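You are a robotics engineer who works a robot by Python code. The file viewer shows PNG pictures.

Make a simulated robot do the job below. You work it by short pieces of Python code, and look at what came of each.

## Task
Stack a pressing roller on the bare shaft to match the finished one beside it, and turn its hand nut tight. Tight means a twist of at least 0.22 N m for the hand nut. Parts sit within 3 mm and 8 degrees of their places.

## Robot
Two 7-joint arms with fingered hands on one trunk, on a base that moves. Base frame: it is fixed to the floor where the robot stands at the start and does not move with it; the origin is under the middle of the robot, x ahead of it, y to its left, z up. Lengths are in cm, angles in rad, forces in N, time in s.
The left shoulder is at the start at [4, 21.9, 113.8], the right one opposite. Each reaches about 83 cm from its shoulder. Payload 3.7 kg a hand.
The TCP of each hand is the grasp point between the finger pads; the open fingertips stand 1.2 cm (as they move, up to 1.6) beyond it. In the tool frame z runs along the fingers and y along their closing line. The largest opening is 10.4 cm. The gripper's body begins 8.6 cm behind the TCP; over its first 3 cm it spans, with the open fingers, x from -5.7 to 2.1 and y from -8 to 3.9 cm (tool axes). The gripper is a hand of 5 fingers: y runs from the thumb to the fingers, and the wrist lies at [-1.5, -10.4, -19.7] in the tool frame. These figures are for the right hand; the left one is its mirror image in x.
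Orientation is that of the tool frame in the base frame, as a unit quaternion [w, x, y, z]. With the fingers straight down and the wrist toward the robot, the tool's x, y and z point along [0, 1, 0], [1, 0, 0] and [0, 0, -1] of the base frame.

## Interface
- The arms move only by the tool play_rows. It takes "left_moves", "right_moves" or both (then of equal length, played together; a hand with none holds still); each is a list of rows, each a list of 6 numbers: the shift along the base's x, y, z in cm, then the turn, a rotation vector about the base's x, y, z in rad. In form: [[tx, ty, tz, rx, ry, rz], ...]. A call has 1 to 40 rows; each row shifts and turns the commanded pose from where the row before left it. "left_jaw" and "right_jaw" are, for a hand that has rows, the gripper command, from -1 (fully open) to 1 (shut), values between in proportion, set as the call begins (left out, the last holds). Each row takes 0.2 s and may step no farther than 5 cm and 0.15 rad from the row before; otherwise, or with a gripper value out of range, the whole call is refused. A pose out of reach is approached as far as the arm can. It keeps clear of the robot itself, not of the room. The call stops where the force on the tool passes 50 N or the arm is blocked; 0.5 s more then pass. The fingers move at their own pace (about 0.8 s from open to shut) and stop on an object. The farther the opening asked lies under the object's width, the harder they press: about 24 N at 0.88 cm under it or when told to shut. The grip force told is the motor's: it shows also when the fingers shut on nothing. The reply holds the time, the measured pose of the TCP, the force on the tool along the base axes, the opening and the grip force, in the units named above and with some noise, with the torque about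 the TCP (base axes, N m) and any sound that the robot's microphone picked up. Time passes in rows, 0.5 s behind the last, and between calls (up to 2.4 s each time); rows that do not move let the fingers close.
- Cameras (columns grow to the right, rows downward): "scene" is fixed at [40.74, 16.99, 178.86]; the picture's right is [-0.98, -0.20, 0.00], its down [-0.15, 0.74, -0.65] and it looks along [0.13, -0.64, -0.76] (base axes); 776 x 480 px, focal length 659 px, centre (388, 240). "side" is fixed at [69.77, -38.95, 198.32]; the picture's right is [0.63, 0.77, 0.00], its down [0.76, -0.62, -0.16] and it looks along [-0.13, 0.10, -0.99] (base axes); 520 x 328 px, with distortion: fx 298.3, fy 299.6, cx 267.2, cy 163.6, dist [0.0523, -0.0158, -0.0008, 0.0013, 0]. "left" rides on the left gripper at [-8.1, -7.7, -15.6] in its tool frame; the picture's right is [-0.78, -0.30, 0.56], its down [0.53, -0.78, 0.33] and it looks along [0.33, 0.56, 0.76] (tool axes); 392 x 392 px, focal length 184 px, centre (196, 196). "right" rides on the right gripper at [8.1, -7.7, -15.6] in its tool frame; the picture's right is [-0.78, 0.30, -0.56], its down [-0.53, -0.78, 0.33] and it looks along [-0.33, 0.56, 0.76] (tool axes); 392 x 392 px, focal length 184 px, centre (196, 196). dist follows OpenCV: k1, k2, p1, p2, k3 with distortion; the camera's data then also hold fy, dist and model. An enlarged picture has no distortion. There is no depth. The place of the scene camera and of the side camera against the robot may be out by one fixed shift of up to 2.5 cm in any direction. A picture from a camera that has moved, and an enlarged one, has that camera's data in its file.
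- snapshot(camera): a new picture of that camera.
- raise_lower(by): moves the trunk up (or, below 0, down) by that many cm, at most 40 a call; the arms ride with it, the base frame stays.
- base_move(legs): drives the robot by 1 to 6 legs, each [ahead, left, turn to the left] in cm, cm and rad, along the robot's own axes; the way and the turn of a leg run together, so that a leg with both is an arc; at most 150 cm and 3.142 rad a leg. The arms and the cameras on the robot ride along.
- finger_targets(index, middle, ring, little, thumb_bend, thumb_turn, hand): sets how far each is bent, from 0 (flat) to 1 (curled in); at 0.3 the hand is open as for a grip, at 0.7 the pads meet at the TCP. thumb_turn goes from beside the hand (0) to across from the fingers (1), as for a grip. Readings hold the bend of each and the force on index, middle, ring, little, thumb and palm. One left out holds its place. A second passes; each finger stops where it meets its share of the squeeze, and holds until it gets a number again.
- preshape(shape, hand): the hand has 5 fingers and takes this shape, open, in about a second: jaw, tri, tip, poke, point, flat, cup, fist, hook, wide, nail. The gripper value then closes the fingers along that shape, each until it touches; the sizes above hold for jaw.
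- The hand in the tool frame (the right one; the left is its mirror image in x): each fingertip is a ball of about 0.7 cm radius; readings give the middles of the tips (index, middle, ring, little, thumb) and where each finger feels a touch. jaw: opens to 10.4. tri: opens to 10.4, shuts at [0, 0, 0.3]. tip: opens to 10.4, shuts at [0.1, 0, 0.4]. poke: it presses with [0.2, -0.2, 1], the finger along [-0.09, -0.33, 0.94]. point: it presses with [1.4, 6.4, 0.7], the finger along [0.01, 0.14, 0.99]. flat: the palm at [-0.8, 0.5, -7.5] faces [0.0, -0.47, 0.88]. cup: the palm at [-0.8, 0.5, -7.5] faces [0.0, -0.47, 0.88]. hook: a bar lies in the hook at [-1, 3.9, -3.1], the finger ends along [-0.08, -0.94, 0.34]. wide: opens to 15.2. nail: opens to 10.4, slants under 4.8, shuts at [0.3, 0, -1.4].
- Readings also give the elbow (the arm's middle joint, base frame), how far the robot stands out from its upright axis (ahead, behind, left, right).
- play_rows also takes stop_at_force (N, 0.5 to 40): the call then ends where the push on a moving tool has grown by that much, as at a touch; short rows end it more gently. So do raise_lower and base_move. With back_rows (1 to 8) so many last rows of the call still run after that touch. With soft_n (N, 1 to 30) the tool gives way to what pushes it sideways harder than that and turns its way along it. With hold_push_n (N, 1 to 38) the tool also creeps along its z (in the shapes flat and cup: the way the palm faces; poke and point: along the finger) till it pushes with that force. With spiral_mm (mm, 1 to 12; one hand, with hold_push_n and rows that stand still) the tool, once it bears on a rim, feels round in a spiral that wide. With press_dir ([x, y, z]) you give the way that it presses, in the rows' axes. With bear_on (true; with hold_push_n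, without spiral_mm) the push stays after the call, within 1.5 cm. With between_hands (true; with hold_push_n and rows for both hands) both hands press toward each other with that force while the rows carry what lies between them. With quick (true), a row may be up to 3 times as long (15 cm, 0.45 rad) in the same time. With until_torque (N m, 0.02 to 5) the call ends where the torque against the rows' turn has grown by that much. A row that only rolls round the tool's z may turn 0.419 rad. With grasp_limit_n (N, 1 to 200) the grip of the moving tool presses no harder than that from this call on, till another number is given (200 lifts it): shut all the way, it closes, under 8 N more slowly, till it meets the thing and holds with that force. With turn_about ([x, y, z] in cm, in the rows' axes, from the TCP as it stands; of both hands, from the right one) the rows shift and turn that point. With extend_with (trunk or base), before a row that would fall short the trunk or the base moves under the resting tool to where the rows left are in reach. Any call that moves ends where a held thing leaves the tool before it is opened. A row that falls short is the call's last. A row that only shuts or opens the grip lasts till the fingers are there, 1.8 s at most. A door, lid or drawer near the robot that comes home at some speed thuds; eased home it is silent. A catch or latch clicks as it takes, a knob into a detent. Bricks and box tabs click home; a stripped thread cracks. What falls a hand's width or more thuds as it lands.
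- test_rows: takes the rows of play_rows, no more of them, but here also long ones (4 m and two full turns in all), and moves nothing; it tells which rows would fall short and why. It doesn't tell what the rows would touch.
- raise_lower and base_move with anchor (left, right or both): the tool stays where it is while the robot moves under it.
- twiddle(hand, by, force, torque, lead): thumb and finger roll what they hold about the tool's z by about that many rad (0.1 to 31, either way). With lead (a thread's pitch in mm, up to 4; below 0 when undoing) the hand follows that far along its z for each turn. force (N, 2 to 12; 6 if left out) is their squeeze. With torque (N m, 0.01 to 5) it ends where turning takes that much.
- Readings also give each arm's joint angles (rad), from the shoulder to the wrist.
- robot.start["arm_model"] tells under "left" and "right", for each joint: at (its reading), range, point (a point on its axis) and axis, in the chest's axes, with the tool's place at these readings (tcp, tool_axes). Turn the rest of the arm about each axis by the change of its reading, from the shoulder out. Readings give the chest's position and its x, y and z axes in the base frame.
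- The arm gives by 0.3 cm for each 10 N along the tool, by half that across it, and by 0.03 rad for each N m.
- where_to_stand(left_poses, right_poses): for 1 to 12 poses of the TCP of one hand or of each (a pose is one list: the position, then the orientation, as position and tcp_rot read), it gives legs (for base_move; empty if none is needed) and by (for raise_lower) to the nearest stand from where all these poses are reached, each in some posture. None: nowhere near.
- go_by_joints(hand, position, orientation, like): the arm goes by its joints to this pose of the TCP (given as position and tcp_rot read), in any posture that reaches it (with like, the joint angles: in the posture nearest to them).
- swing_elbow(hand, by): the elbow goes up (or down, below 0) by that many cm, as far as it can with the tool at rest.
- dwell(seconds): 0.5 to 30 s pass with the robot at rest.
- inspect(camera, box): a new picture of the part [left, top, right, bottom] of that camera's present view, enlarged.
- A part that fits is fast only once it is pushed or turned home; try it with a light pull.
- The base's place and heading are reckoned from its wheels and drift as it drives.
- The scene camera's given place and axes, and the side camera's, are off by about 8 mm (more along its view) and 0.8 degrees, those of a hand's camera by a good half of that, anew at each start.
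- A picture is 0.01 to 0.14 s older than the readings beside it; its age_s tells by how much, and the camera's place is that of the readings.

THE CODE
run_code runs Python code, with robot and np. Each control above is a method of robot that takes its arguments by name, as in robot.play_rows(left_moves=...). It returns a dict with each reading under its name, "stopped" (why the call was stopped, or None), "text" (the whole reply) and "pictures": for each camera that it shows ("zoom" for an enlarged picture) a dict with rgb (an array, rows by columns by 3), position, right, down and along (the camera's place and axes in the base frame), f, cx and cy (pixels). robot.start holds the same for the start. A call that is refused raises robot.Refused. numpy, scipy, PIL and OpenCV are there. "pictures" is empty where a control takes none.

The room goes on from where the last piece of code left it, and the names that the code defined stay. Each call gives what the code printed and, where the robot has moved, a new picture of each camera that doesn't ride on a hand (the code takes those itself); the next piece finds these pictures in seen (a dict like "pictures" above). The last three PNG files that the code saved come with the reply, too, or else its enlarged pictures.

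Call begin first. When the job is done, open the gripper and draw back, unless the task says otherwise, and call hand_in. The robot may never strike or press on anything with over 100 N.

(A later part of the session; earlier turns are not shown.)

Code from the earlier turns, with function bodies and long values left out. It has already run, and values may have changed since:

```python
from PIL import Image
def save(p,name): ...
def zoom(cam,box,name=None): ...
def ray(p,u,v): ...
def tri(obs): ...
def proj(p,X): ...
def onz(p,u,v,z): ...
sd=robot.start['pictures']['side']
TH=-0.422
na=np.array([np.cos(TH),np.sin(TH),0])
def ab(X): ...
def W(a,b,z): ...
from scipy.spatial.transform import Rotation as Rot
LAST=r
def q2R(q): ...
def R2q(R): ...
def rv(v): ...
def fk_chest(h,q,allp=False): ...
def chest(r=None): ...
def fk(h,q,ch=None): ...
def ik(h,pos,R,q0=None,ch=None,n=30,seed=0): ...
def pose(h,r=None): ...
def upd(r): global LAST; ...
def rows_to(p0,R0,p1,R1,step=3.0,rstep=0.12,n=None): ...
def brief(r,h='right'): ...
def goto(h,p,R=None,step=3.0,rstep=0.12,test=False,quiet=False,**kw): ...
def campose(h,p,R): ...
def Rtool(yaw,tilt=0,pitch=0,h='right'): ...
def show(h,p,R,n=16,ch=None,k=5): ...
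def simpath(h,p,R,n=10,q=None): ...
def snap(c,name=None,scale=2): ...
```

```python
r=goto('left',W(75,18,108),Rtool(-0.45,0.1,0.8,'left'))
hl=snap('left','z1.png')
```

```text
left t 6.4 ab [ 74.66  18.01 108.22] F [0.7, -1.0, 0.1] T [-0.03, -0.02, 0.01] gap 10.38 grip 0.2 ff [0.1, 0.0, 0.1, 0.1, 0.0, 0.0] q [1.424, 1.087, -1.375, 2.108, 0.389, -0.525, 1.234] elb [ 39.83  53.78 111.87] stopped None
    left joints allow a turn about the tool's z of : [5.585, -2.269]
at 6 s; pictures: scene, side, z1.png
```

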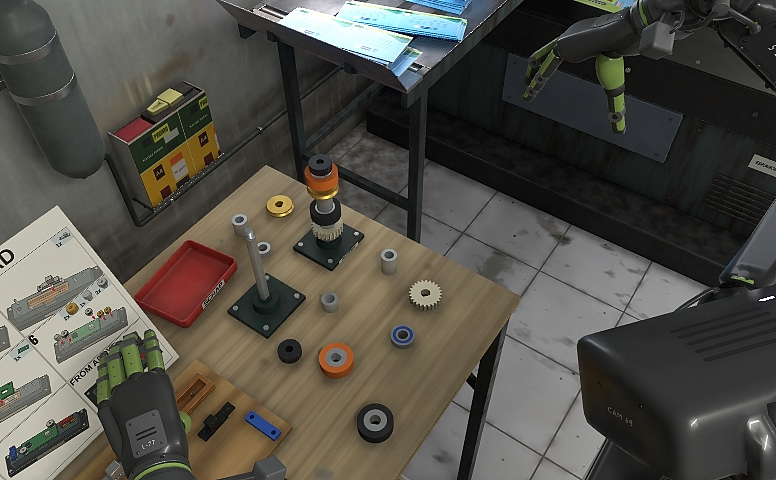

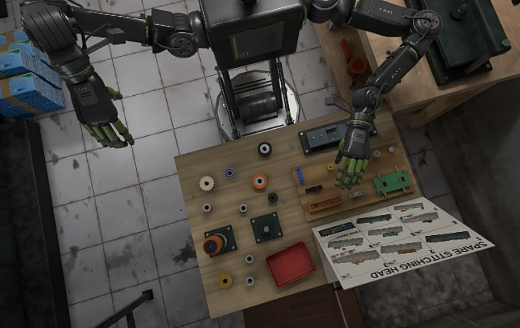

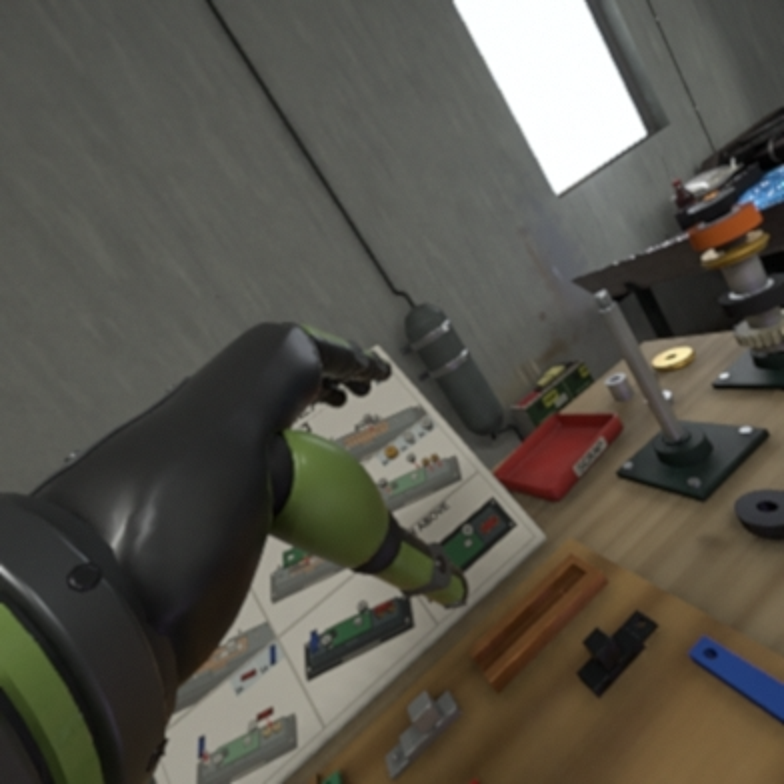

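```python
import cv2
def look(cam,X,half,name=None,level=True,size=800,full=None):
    """enlarged picture about 3D point X (half = half-width in cm), re-projected so that vertical is up"""
    p=full or robot.snapshot(camera=cam)['pictures'][cam]
    X=np.array(X,float); o=np.array(p['position']); d=X-o; dist=np.linalg.norm(d); d/=dist
    up=np.array([0,0,1.]) if abs(d[2])<0.97 else na
    rt=np.cross(d,up); rt/=np.linalg.norm(rt); dn=np.cross(d,rt)
    cs=np.array([proj(p,X+half*(i*rt+j*dn)) for i in(-1,1) for j in(-1,1)])
    H,Wd=p['rgb'].shape[:2]
    box=[int(max(0,cs[:,0].min())),int(max(0,cs[:,1].min())),int(min(Wd,cs[:,0].max()+1)),int(min(H,cs[:,1].max()+1))]
    z=zoom(cam,box)
    if not level:
        if name: Image.fromarray(z['rgb']).resize((z['rgb'].shape[1]*2,z['rgb'].shape[0]*2),Image.BICUBIC).save(name)
        return z
    return rect(z,d,rt,dn,size/2*dist/half,size,name)
def Kmat(p): return np.array([[p['f'],0,p['cx']],[0,p.get('fy',p['f']),p['cy']],[0,0,1.]])
def Rcam(p): return np.array([p['right'],p['down'],p['along']],float)
def rect(z,d,rt,dn,f,size,name=None):
    v={'position':np.array(z['position']),'right':rt,'down':dn,'along':d,'f':f,'cx':size/2,'cy':size/2}
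    Hm=Kmat(z)@Rcam(z)@Rcam(v).T@np.linalg.inv(Kmat(v))
    S=np.array([[1,0,.5],[0,1,.5],[0,0,1.]])
    v['rgb']=cv2.warpPerspective(z['rgb'],np.linalg.inv(S)@Hm@S,(size,size),flags=cv2.INTER_CUBIC|cv2.WARP_INVERSE_MAP)
    v['src']=z
    if name: save(v,name)
    return v
p=W(56,-42,118); R=Rtool(0.2,0,0.7)
show('right',p,R)
show('right',W(70,-42,98),Rtool(0.4,0,0.925),n=30,k=8)
print(np.array(hl['right']), hl['position'], [float(x) for x in hl['along']])
```

```text
marg 0.47 [ 0.17  1.    1.06  2.04  1.49 -1.52 -0.1 ] elbow [ 27.24 -44.46  98.52] wrist [ 36.01 -47.59 126.35]
  marg 0.19 [ 0.86  2.38 -0.92  2.04  0.21  0.41  1.78] elbow [  7.79 -40.01 129.04] wrist [ 36.02 -47.59 126.36]
  marg 0.18 [ 2.78  0.15  1.82  2.04 -1.46 -1.57 -2.25] elbow [ 34.86 -23.35 142.87] wrist [ 36.02 -47.58 126.36]
  marg 0.12 [2.84 0.16 1.86 2.04 1.64 1.51 0.88] elbow [ 33.18 -23.85 143.36] wrist [ 36.02 -47.59 126.35]
  marg 0.10 [ 0.7   2.47 -0.92  2.04  0.61  0.47  1.44] elbow [  9.07 -37.95 132.84] wrist [ 36.02 -47.59 126.35]
  marg 0.93 [ 0.73  1.63 -1.2   1.58  0.79  0.63  0.72] elbow [ 24.16 -48.67 114.45] wrist [ 50.29 -51.97 101.52]
  marg 0.93 [ 0.07  0.7   0.6   1.58  1.82 -0.96 -1.03] elbow [ 26.76 -38.25  90.58] wrist [ 50.29 -51.97 101.53]
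  marg 0.92 [ 0.38  1.64 -0.87  1.58  0.85  0.65  0.69] elbow [ 24.53 -48.64 115.18] wrist [ 50.29 -51.97 101.52]
  marg 0.91 [ 0.01  0.76  0.56  1.58 -1.24  0.89  2.09] elbow [ 25.61 -39.52  91.67] wrist [ 50.29 -51.97 101.53]
  marg 0.84 [-0.05  0.83  0.51  1.58  2.02 -0.8  -1.1 ] elbow [ 24.3  -41.09  93.3 ] wrist [ 50.29 -51.97 101.53]
  marg 0.84 [ 0.21  0.55  0.73  1.58 -1.54  1.17  2.15] elbow [ 30.61 -34.56  88.45] wrist [ 50.29 -51.97 101.53]
  marg 0.83 [ 0.22  0.54  0.73  1.58  1.6  -1.18 -0.99] elbow [ 30.81 -34.38  88.38] wrist [ 50.29 -51.97 101.53]
  marg 0.70 [-0.45  1.27  0.35  1.58 -0.07  0.5   1.34] elbow [ 21.54 -47.43 105.29] wrist [ 50.29 -51.97 101.53]
[-0.55 -0.64 -0.55] [ 59.6   -5.31 114.08] [0.8118, -0.5633, -0.1536]
at 6 s; pictures: none, as the robot has not moved
```

```python
p=W(64,-44,122); R=Rtool(0.2,0,0.6)
e,m,q=ik('right',p,R,q0=np.array([0.3,1.1,0.3,1.8,1.3,-1.1,0.2]))[0]; print(e,m,q,ab(fk('right',q)[2][3]))
r=upd(robot.go_by_joints(hand='right',position=list(map(float,p)),orientation=R2q(R),like=list(map(float,q)))); brief(r)
simpath('right',W(70,-46,97),Rtool(0.5,0,0.925),n=5)
t=goto('right',W(70,-46,97),Rtool(0.5,0,0.925),test=True)
```

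```text
1.724574583967574e-05 0.6840528371633745 [ 0.46  1.31  0.51  1.71  1.53 -1.32 -0.1 ] [ 28.46 -47.76 108.14]
right t 12.2 ab [ 63.96 -43.99 122.13] F [-0.1, 0.0, 0.0] T [0.01, -0.01, 0.0] gap 10.36 grip 0.1 ff [0.0, 0.0, 0.1, 0.0, 0.0, 0.1] q [0.639, 2.072, -0.445, 1.712, 2.506, -0.579, -0.524] elb [ 16.29 -45.47 126.49] stopped None
   0.00 0.29 [ 0.83  1.94 -0.7   1.73  2.57 -0.51 -0.74] [ 17.14 -47.   122.09]
   0.00 0.08 [ 1.05  1.85 -1.01  1.7   2.78 -0.48 -1.09] [ 18.14 -47.95 118.46]
   0.00 0.00 [ 1.67  1.77 -1.67  1.62  2.86 -0.54 -1.33] [ 19.62 -48.5  113.33]
   0.00 0.00 [ 2.55  1.81 -2.53  1.48  2.86 -0.66 -1.51] [ 21.6  -48.1  107.81]
   3.56 0.00 [ 2.53  1.87 -2.57  1.51  2.86 -0.63 -1.6 ] [ 20.39 -47.65 106.25]
right hand would fall short: row 8, 9 (row 8: joint 3, 5 at its end (1 is at the shoulder); short by 1.9 cm and 0.035 rad; another posture of the arm reaches the last pose; with extend_with the robot looks for a place from which the rows are in reach)
right fingertips at the last pose, as now bent (base frame): [[48.7, -69.8, 101.3], [49.0, -71.5, 101.4], [48.8, -73.2, 101.6], [47.3, -74.8, 102.6], [41.7, -70.9, 92.1]]
at 12 s; pictures: scene, side
```

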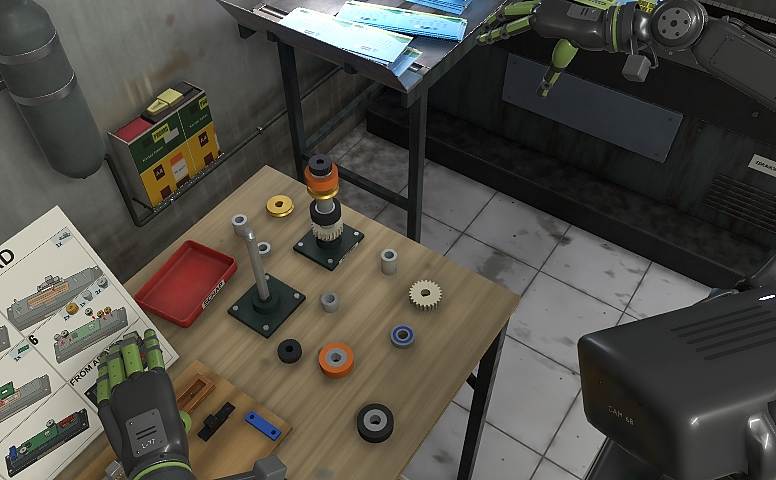

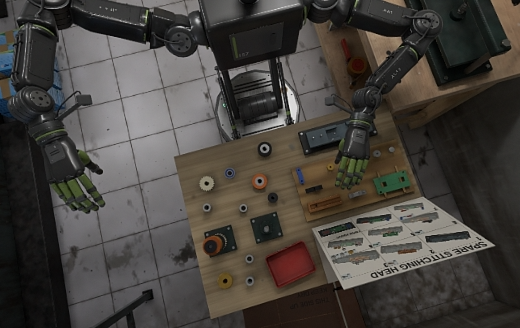

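```python
r=upd(robot.swing_elbow(hand='right',by=-20)); brief(r)
hr=snap('right','z1.png')
t=goto('right',W(70,-46,97),Rtool(0.5,0,0.925),test=True)
c,al=campose('right',W(70,-46,97),Rtool(0.5,0,0.925)); print(ab(c),ab(al))
```

```text
right t 15.5 ab [ 64.07 -44.07 122.26] F [-0.1, 0.4, 0.6] T [0.0, 0.08, -0.04] gap 10.36 grip 0.1 ff [0.0, 0.0, 0.0, 0.0, 0.0, 0.0] q [1.759, 1.663, -1.061, 1.698, 1.808, -1.023, -0.124] elb [ 22.44 -48.99 113.46] stopped None
    right hand out of reach, approached as far as the arm can : row 1
right hand would fall short: row 8, 9 (row 8: joint 3, 5 at its end (1 is at the shoulder); short by 1.5 cm and 0.035 rad; another posture of the arm reaches the last pose; with extend_with the robot looks for a place from which the rows are in reach)
right fingertips at the last pose, as now bent (base frame): [[48.6, -69.7, 101.2], [48.9, -71.4, 101.2], [48.7, -73.1, 101.4], [47.2, -74.7, 102.4], [41.6, -70.9, 91.9]]
[ 51.12 -47.09 100.24] [ 0.99  0.16 -0.01]
at 16 s; pictures: scene, side, z1.png
```

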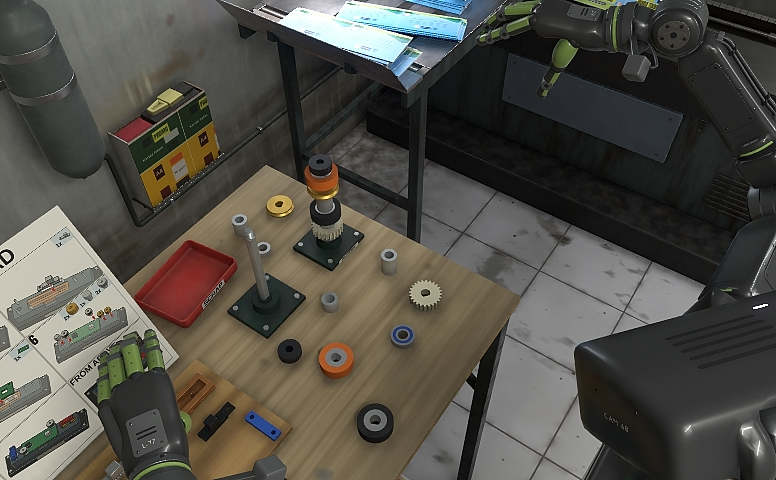

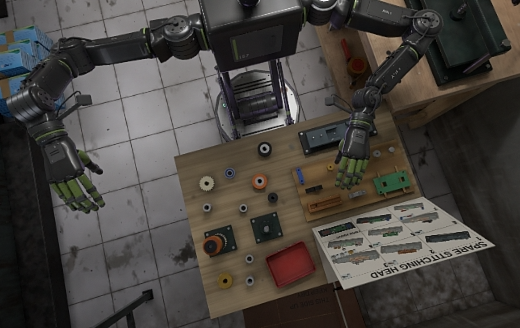

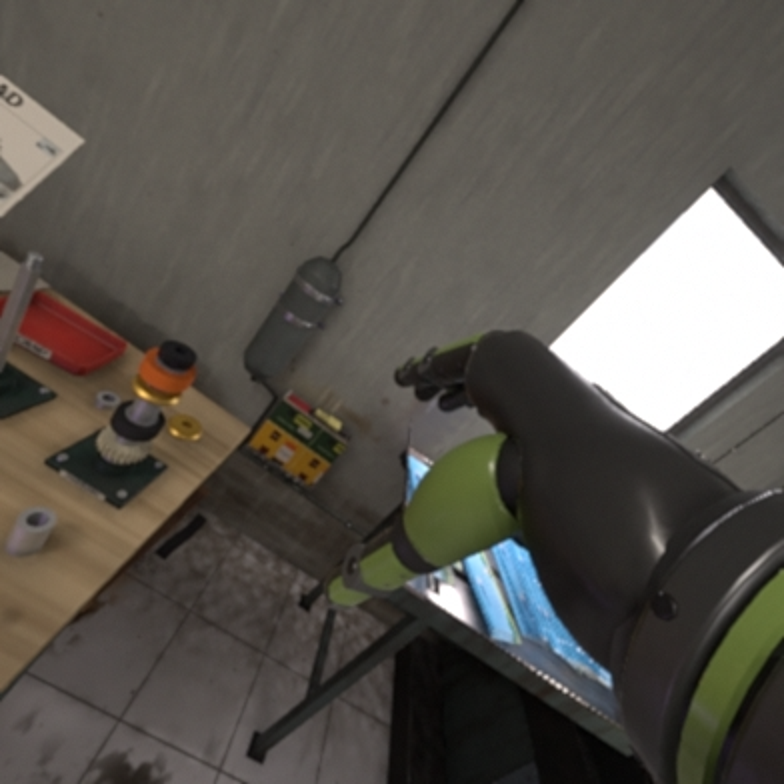

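```python
p=W(72,-46,110); R=Rtool(0.4,0,0.8)
e,m,q=ik('right',p,R,q0=np.array([0.3,0.9,0.2,1.6,1.6,-1.0,-0.5]))[0]; print(e,m,q,ab(fk('right',q)[2][3]))
r=upd(robot.go_by_joints(hand='right',position=list(map(float,p)),orientation=R2q(R),like=list(map(float,q)))); brief(r)
t=goto('right',W(72,-45,96),Rtool(0.6,0,0.925),test=True)
```

```text
1.5513193553557746e-05 0.9055731170185841 [ 0.41  1.03  0.43  1.44  1.73 -1.1  -0.71] [ 31.65 -44.54  99.32]
right t 19.4 ab [ 72.18 -45.66 110.17] F [0.5, 0.6, 0.3] T [-0.06, 0.05, -0.02] gap 10.36 grip 0.2 ff [0.0, 0.0, 0.1, 0.0, 0.0, 0.0] q [1.393, 1.602, -1.229, 1.436, 2.667, -0.634, -1.107] elb [ 24.55 -48.84 112.18] stopped None
right hand would fall short: row 2, 3, 4, 5 (row 2: joint 5 at its end (1 is at the shoulder); short by 2.5 cm and 0.035 rad; another posture of the arm reaches the last pose; with extend_with the robot looks for a place from which the rows are in reach)
right fingertips at the last pose, as now bent (base frame): [[50.5, -69.5, 100.3], [50.9, -71.2, 100.3], [50.9, -72.9, 100.6], [49.6, -74.7, 101.5], [43.6, -71.3, 91.0]]
at 19 s; pictures: scene, side
```

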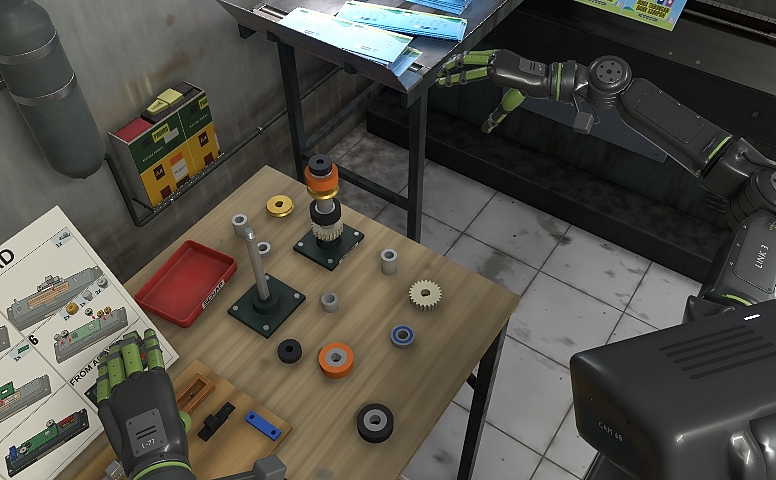

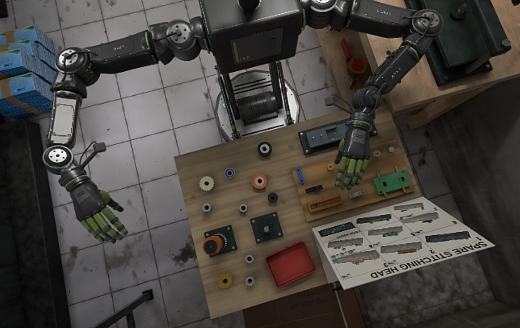

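```python
PAT=W(84.5,-25.4,97.5); SH=W(84.2,-8.5,97.5)
v1=look('right',PAT,12,'z1.png')
print(ab(v1['position']),v1['src']['f'])
r=upd(robot.swing_elbow(hand='right',by=-14)); brief(r)
t=goto('right',W(72,-45,96),Rtool(0.6,0,0.925),test=True)
```

```text
[ 53.7  -44.75 115.55] 404.6
right t 21.5 ab [ 72.12 -45.98 110.01] F [0.9, -0.3, -0.3] T [0.03, -0.02, -0.02] gap 10.36 grip 0.1 ff [0.1, 0.0, 0.1, 0.0, 0.1, 0.0] q [1.389, 1.606, -1.234, 1.436, 2.684, -0.628, -1.121] elb [ 24.37 -49.02 111.97] stopped None
    right hand out of reach, approached as far as the arm can : row 1
right hand would fall short: row 2, 3, 4, 5 (row 2: joint 5 at its end (1 is at the shoulder); short by 2.6 cm and 0.035 rad; another posture of the arm reaches the last pose; with extend_with the robot looks for a place from which the rows are in reach)
right fingertips at the last pose, as now bent (base frame): [[50.7, -69.3, 100.4], [51.2, -70.9, 100.5], [51.1, -72.6, 100.7], [49.8, -74.4, 101.7], [43.8, -71.1, 91.2]]
at 22 s; pictures: scene, side, z1.png
```

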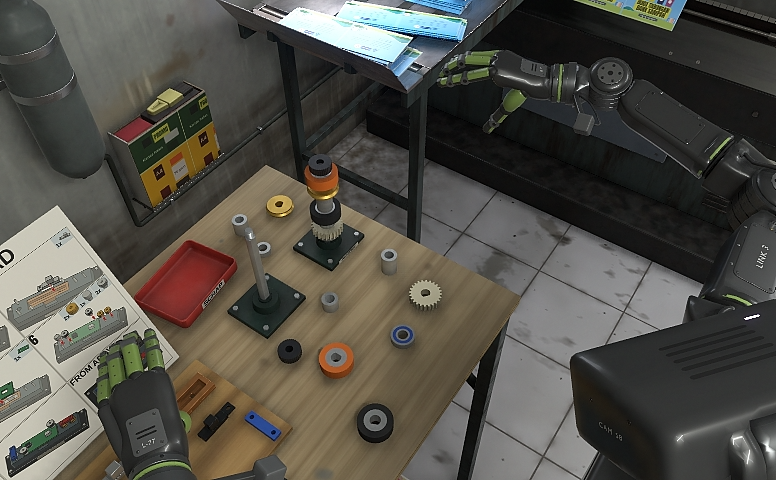

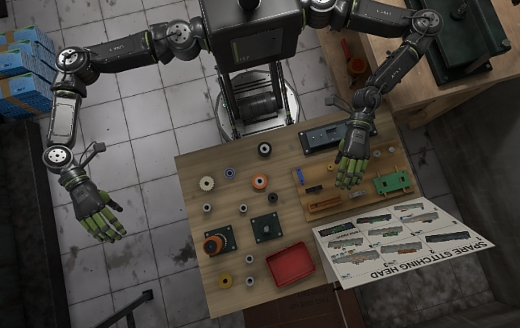

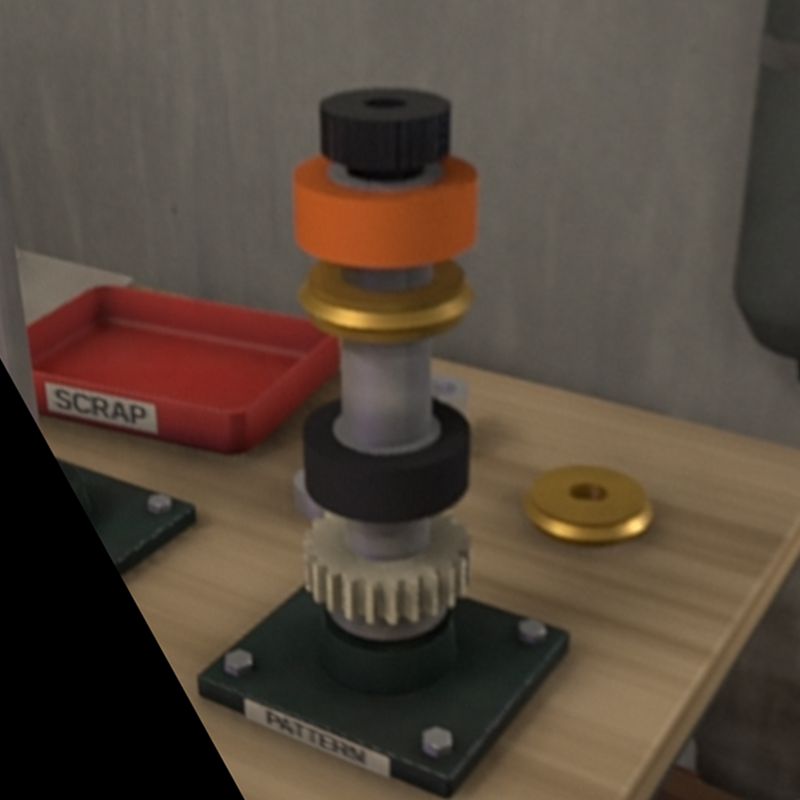

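```python
def jpath(h,q1,n=8):
    q0=np.array(LAST[h+'_joint angles'])
    for i in range(n+1):
        p,R,P=fk(h,q0+(q1-q0)*i/n); print('   ',ab(p),'cam',ab(campose(h,p,R)[0]),'elb',ab(P[3]))
p=W(72,-48,106); R=Rtool(0.4,0,0.925)
e,m,q=ik('right',p,R,q0=np.array([0.9,1.55,-1.2,1.5,0.3,0.63,1.0]))[0]; print(e,m,q)
jpath('right',q)
```

```text
4.021344442350436e-05 0.9511845264238072 [ 0.97  1.61 -1.07  1.35  0.16  0.66  1.43]
    [ 71.95 -45.79 110.16] cam [ 53.54 -44.74 115.48] elb [ 24.57 -48.73 111.93]
    [ 73.19 -50.89 107.71] cam [ 56.03 -45.54 114.43] elb [ 24.56 -48.73 111.93]
    [ 73.94 -55.5  107.29] cam [ 58.07 -46.73 113.56] elb [ 24.55 -48.73 111.94]
    [ 74.42 -58.7  108.47] cam [ 59.3  -47.82 113.07] elb [ 24.55 -48.73 111.95]
    [ 74.77 -59.82 110.41] cam [ 59.57 -48.35 112.8 ] elb [ 24.54 -48.73 111.95]
    [ 74.99 -58.67 112.  ] cam [ 58.9  -48.22 112.38] elb [ 24.54 -48.73 111.97]
    [ 74.86 -55.64 112.14] cam [ 57.4  -47.69 111.56] elb [ 24.54 -48.73 111.98]
    [ 74.   -51.68 110.15] cam [ 55.33 -47.25 110.4 ] elb [ 24.54 -48.73 111.99]
    [ 72. -48. 106.] cam [ 53.1  -47.2  109.24] elb [ 24.55 -48.73 112.01]
at 22 s; pictures: none, as the robot has not moved
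```

```python
r=upd(robot.go_by_joints(hand='right',position=list(map(float,p)),orientation=R2q(R),like=list(map(float,q)))); brief(r)
p=W(76,-44,97); R=Rtool(0.5,0,0.95)
t=goto('right',p,R,test=True)
if 'every row' in t['text']:
    goto('right',p,R,stop_at_force=10)
    v2=look('right',PAT,11.5,'z1.png')
    v2a=look('right',PAT+[0,0,4.5],6,'z2.png')
    v2b=look('right',PAT-[0,0,4.5],6,'z3.png')
    print(ab(v2['position']))
```

```text
right t 25.7 ab [ 71.98 -48.03 105.8 ] F [0.0, -0.7, 0.4] T [0.02, -0.03, -0.02] gap 10.36 grip 0.0 ff [0.1, 0.1, 0.1, 0.0, 0.0, 0.0] q [0.93, 1.62, -1.038, 1.361, 0.176, 0.656, 1.412] elb [ 24.67 -48.97 112.58] stopped None
every row is in reach
right fingertips at the last pose, as now bent (base frame): [[54.9, -70.4, 101.7], [55.2, -72.0, 101.8], [55.0, -73.8, 102.0], [53.4, -75.4, 102.9], [48.1, -71.5, 92.3]]
right t 30.3 ab [ 76.05 -43.98  97.32] F [0.1, 0.3, 0.4] T [-0.01, -0.03, 0.01] gap 10.36 grip 0.0 ff [0.0, 0.0, 0.0, 0.1, 0.0, 0.0] q [0.852, 1.388, -1.073, 1.203, 0.271, 0.754, 1.182] elb [ 29.77 -47.99 107.33] stopped None
    right joints allow a turn about the tool's z of : [0.524, -1.222]
[ 57.11 -44.85 100.02]
at 30 s; pictures: scene, side, z1.png, z2.png, z3.png
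```

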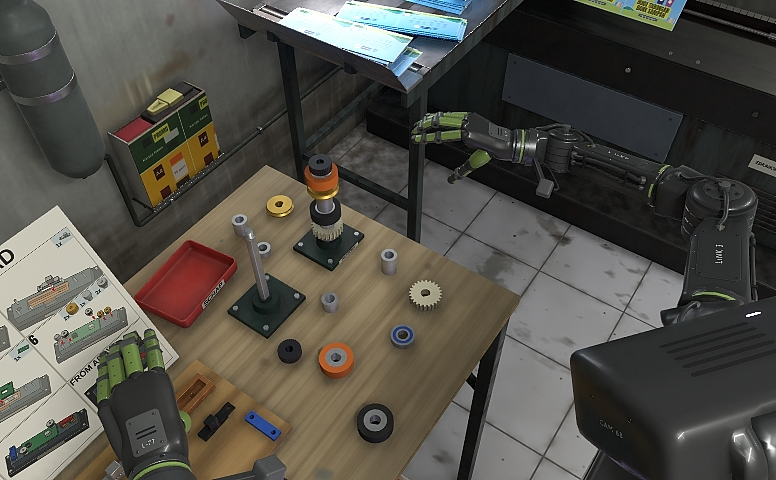

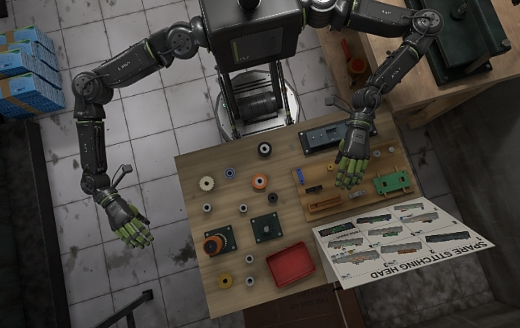

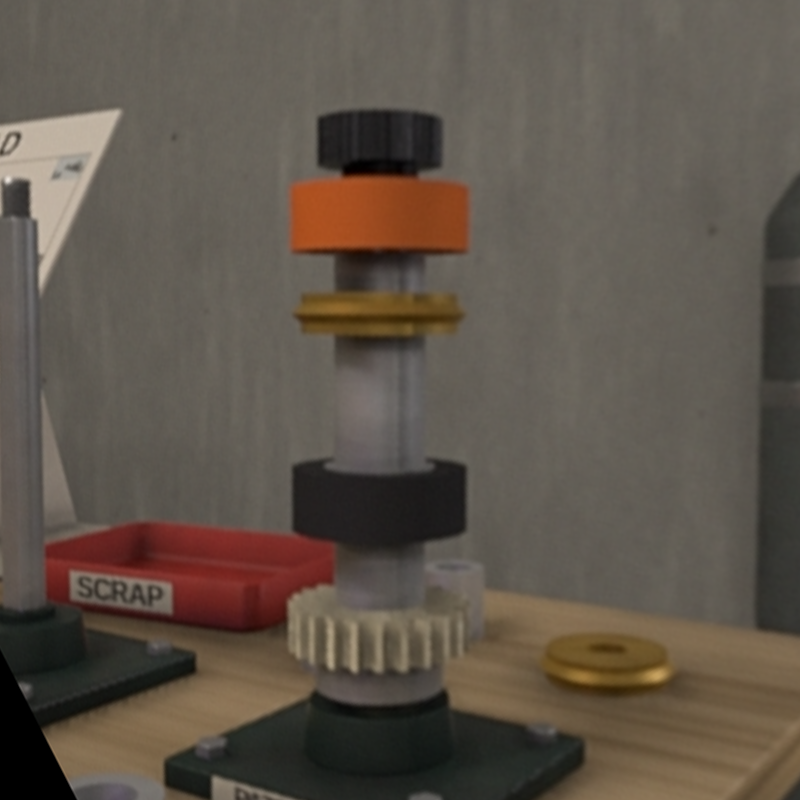

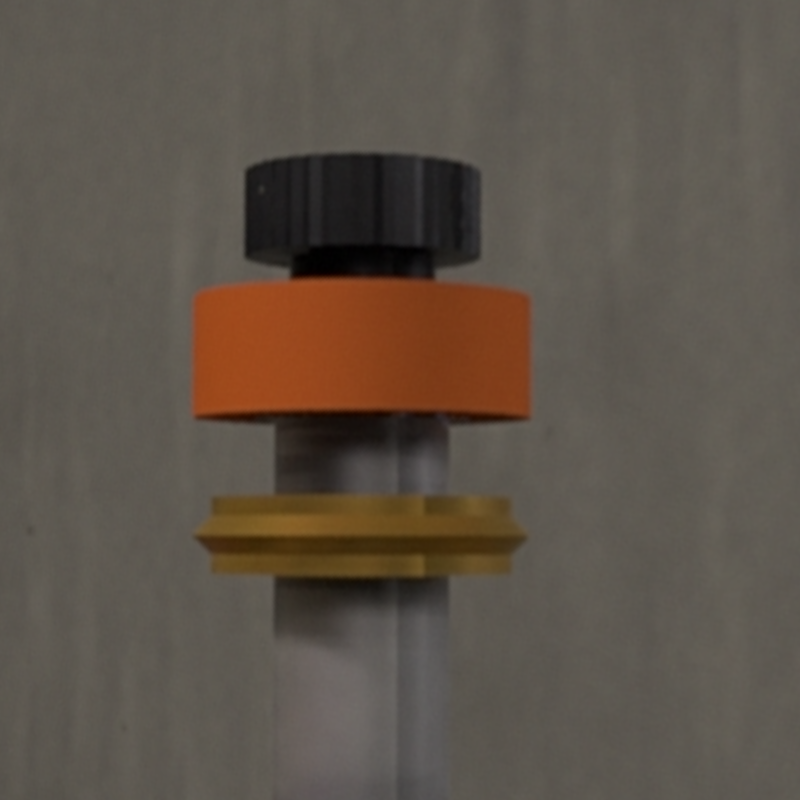

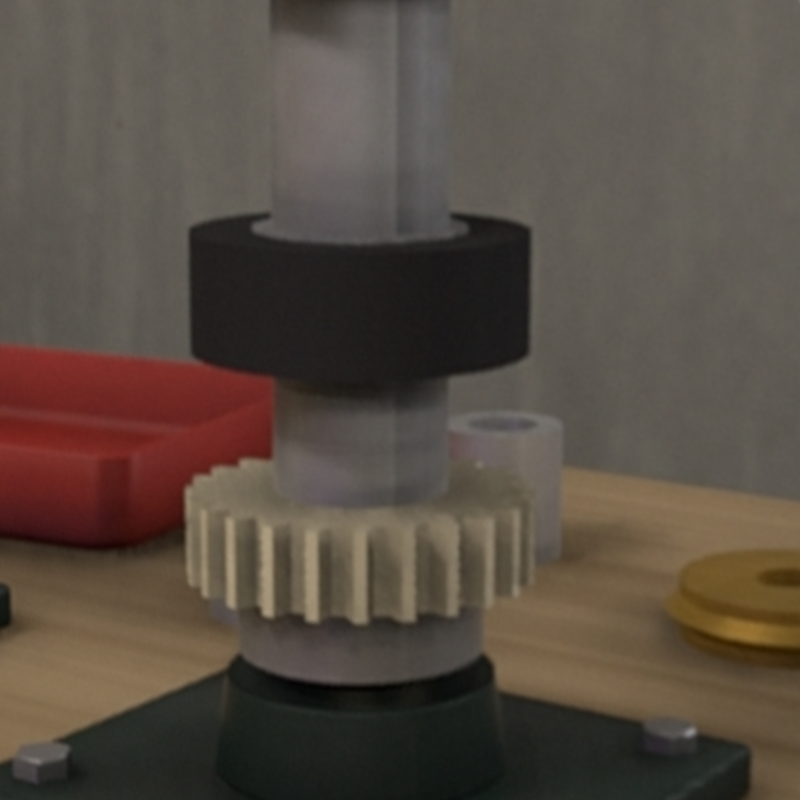

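```python
def zfront(v,u,vv,D,rad):
    o,d=ray(v,u,vv); hd=np.linalg.norm(d[:2]); return o[2]+d[2]/hd*(D-rad)
D=np.linalg.norm((PAT-v2a['position'])[:2]); print(D, v2a['f'],v2b['f'])
D=D*5.0/5.04
for n,v,vv,rad in [('nut top',v2a,152,1.75),('nut knurl bottom',v2a,245,1.75),('orange top',v2a,277,2.5),('orange bot',v2a,409,2.5),('brass top',v2a,494,2.25),('brass bot',v2a,577,2.25),('black top',v2b,248,2.5),('sp long bot',v2b,240,1.3),('black bot',v2b,380,2.5),('gear top(sp)',v2b,507,1.3),('gear top',v2b,531,2.6),('gear bot',v2b,624,2.6),('bearing bot',v2b,684,1.85),('boss top',v2b,712,2.0)]:
    print(n,'%.2f'%zfront(v,361,vv,D,rad))
sA=zoom('scene',[365,240,415,285]); sB=zoom('scene',[305,280,355,325]); sC=zoom('scene',[220,205,290,270])
save(sA,'z1.png');save(sB,'z2.png');save(sC,'z3.png')
print(sA['f'],sB['f'],sC['f'])
```

```text
33.593896593287965 2243.4797261006293 2287.9688112875474
nut top 105.41
nut knurl bottom 104.08
orange top 103.54
orange bot 101.71
brass top 100.55
brass bot 99.40
black top 95.69
sp long bot 95.63
black bot 93.86
gear top(sp) 91.75
gear top 91.74
gear bot 90.40
bearing bot 89.26
boss top 88.89
7033.5 7033.5 4869.4
at 30 s; pictures: z1.png, z2.png, z3.png
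```

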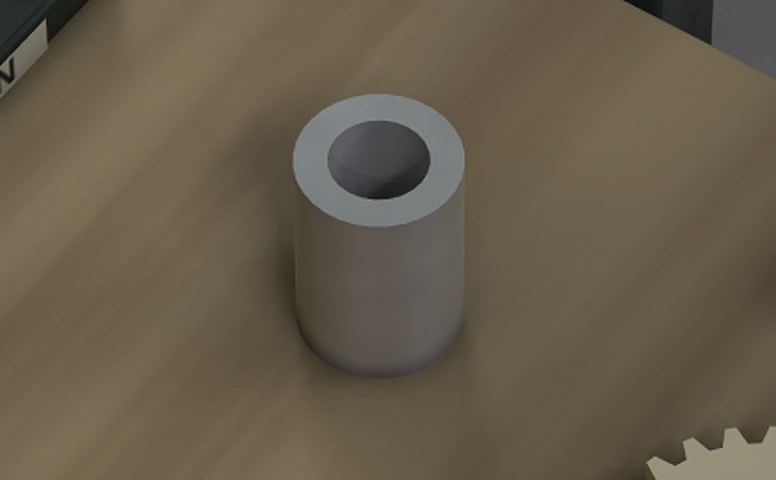

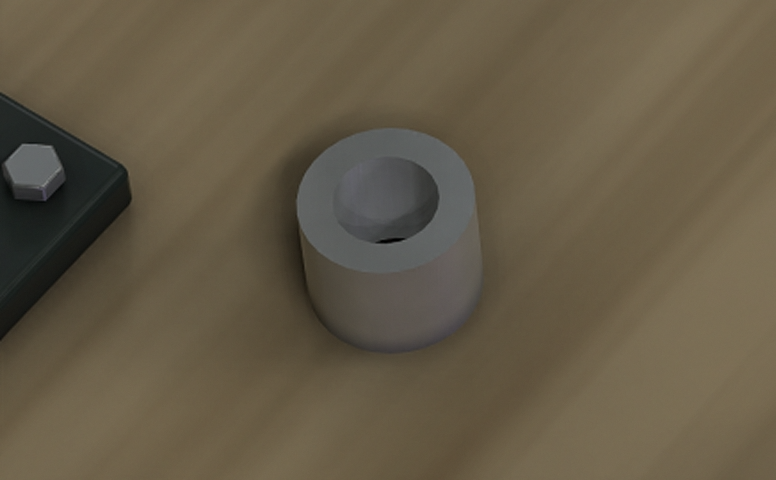

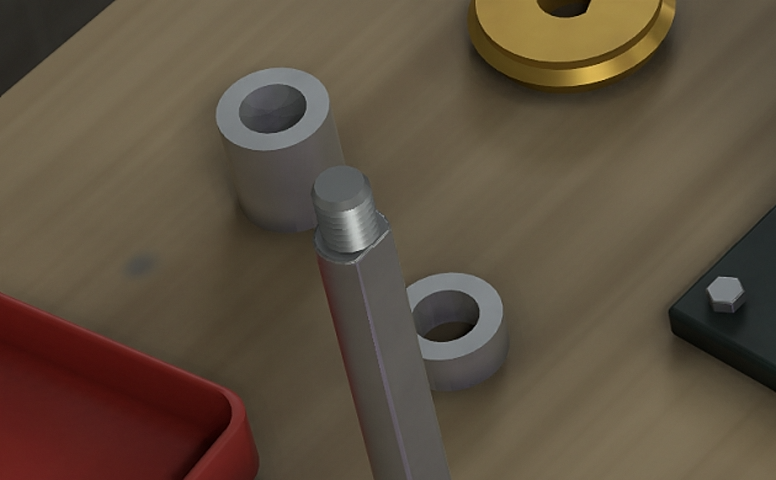

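```python
goto('right',W(68,-46,116),Rtool(0.3,0,0.7))
p=W(68,-30,118); R=Rtool(-0.2,0.52,0)
e,m,q=ik('right',p,R,q0=np.array([1.2,1.2,-1.0,1.8,0.85,-1.0,1.3]))[0]; print(e,m,q)
jpath('right',q)
```

```text
right t 32.2 ab [ 67.84 -45.71 115.84] F [0.2, 0.0, 0.5] T [0.02, 0.02, -0.01] gap 10.36 grip 0.0 ff [0.1, 0.0, 0.1, 0.0, 0.1, 0.0] q [0.698, 1.848, -0.553, 1.6, -0.532, 0.555, 2.302] elb [ 19.94 -47.74 119.35] stopped None
    right joints allow a turn about the tool's z of : [0.873, -1.396]
3.2819003663391326e-05 0.4502187619873901 [ 1.53  1.21 -0.74  1.64  1.57 -1.56  0.81]
    [ 67.9  -45.56 115.98] cam [ 50.29 -42.4  122.94] elb [ 20.07 -47.77 119.45]
    [ 70.9  -46.17 123.07] cam [ 52.31 -41.9  125.18] elb [ 21.16 -48.29 117.26]
    [ 72.42 -48.78 128.02] cam [ 54.53 -41.85 127.87] elb [ 22.68 -48.6  115.37]
    [ 73.5  -51.6  129.65] cam [ 56.84 -42.12 130.44] elb [ 24.55 -48.7  113.86]
    [ 74.73 -52.61 128.19] cam [ 59.19 -42.15 132.37] elb [ 26.7  -48.59 112.79]
    [ 75.83 -50.41 124.92] cam [ 61.39 -41.12 133.5 ] elb [ 29.05 -48.27 112.19]
    [ 75.75 -44.89 121.45] cam [ 62.85 -38.41 134.1 ] elb [ 31.48 -47.75 112.11]
    [ 73.31 -37.35 118.99] cam [ 62.72 -34.11 134.66] elb [ 33.92 -47.02 112.55]
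    [ 68. -30. 118.] cam [ 60.31 -29.18 135.56] elb [ 36.26 -46.09 113.49]
at 32 s; pictures: scene, side
```

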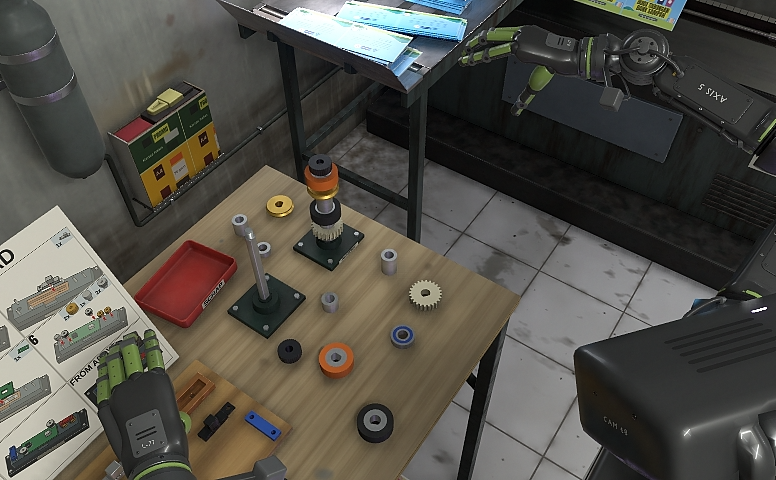

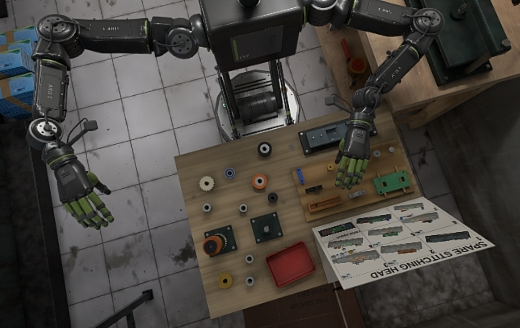

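```python
r=upd(robot.go_by_joints(hand='right',position=list(map(float,p)),orientation=R2q(R),like=list(map(float,q)))); brief(r)
r=upd(robot.preshape(shape='tip',hand='right')); print(r['text'])
def jaw(v,h='right',n=1,**kw):
    return upd(robot.play_rows(**{h+'_moves':[[0]*6]*n,h+'_jaw':v},**kw))
for v in [-0.3,0.0,0.3,0.5]:
    r=jaw(v); print(v,r['right_finger_gap'],r['right_bend'],r['right_fingertips'])
hr=snap('right','z1.png')
p,R=pose('right')
vs=look('scene',p+[0,0,8],14,'z2.png')
```

```text
right t 35.8 ab [ 68.09 -29.95 118.06] F [-0.2, 0.4, -0.7] T [0.0, 0.02, 0.03] gap 10.36 grip 0.0 ff [0.1, 0.1, 0.0, 0.0, 0.0, 0.0] q [1.424, 1.189, -0.623, 1.67, 1.536, -1.583, 0.822] elb [ 36.7  -45.84 113.06] stopped None
time: 36.7
left_position: [75.49, -14.05, 108.21]
left_tcp_rot: [0.38, 0.871, 0.298, 0.09]
left_ft_force: [-0.3, -0.3, 0.3]
left_ft_torque: [-0.03, 0.0, 0.01]
left_finger_gap: 10.38
left_gripper_force: 0.0
left_shape: jaw
left_bend: [0.3, 0.3, 0.3, 0.3, 0.3, 0.97]
left_finger forces: [0.0, 0.0, 0.0, 0.0, 0.1, 0.1]
left_fingertips: [[-0.54, 5.84, 0.26], [1.09, 5.94, 0.48], [2.82, 5.97, -0.03], [4.4, 5.68, -1.87], [0.0, -5.93, 0.25]]
left_joint angles: [1.487, 1.093, -1.438, 2.11, 0.372, -0.52, 1.278]
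left_elbow: [58.12, 33.09, 112.28]
right_position: [49.88, -55.23, 118.05]
right_tcp_rot: [-0.12, 0.86, 0.441, 0.228]
right_ft_force: [-1.1, 0.1, 0.6]
right_ft_torque: [-0.04, -0.04, -0.06]
right_finger_gap: 9.84
right_gripper_force: 0.1
right_shape: tip
right_bend: [0.31, 0.9, 0.92, 0.92, 0.3, 0.97]
right_finger forces: [0.0, 0.0, 0.1, 0.1, 0.0, 0.0]
right_fingertips: [[0.0, 5.83, 0.21], [-0.95, -0.34, -4.35], [-2.55, -0.78, -5.03], [-3.67, -0.85, -5.5], [-0.04, -5.86, 0.14]]
right_joint angles: [1.424, 1.189, -0.623, 1.67, 1.536, -1.583, 0.822]
right_elbow: [14.71, -56.85, 113.06]
trunk travel left (down, up): [-37.2, 9.9]
robot x, y, heading: [19.43, -3.33, -0.42]
stands out: [61.5, 36.1, 55.8, 58.0]
chest position: [19.86, -3.59, 113.47]
chest axes: [[0.914, -0.4058, -0.0015], [0.4058, 0.914, 0.0006], [0.0011, -0.0012, 1.0]]
-0.3 6.96 [0.44, 0.93, 0.95, 0.96, 0.43, 1.0] [[0.04, 4.1, 0.4], [-0.87, -0.43, -4.69], [-2.48, -0.72, -5.55], [-3.7, -0.75, -6.18], [-0.02, -4.13, 0.32]]
0.0 4.79 [0.52, 0.93, 0.95, 0.96, 0.51, 1.0] [[-0.03, 3.02, 0.42], [-0.87, -0.43, -4.69], [-2.48, -0.72, -5.55], [-3.7, -0.75, -6.18], [-0.07, -3.2, 0.21]]
0.3 3.4 [0.55, 0.93, 0.95, 0.96, 0.57, 1.0] [[0.05, 2.56, 0.38], [-0.91, -0.36, -4.81], [-2.48, -0.72, -5.55], [-3.7, -0.75, -6.18], [0.04, -2.6, 0.27]]
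0.5 2.57 [0.6, 0.93, 0.95, 0.96, 0.6, 1.0] [[0.04, 2.0, 0.4], [-0.95, -0.45, -4.72], [-2.48, -0.72, -5.55], [-3.7, -0.75, -6.18], [0.05, -2.04, 0.3]]
at 42 s; pictures: scene, side, z1.png, z2.png
```

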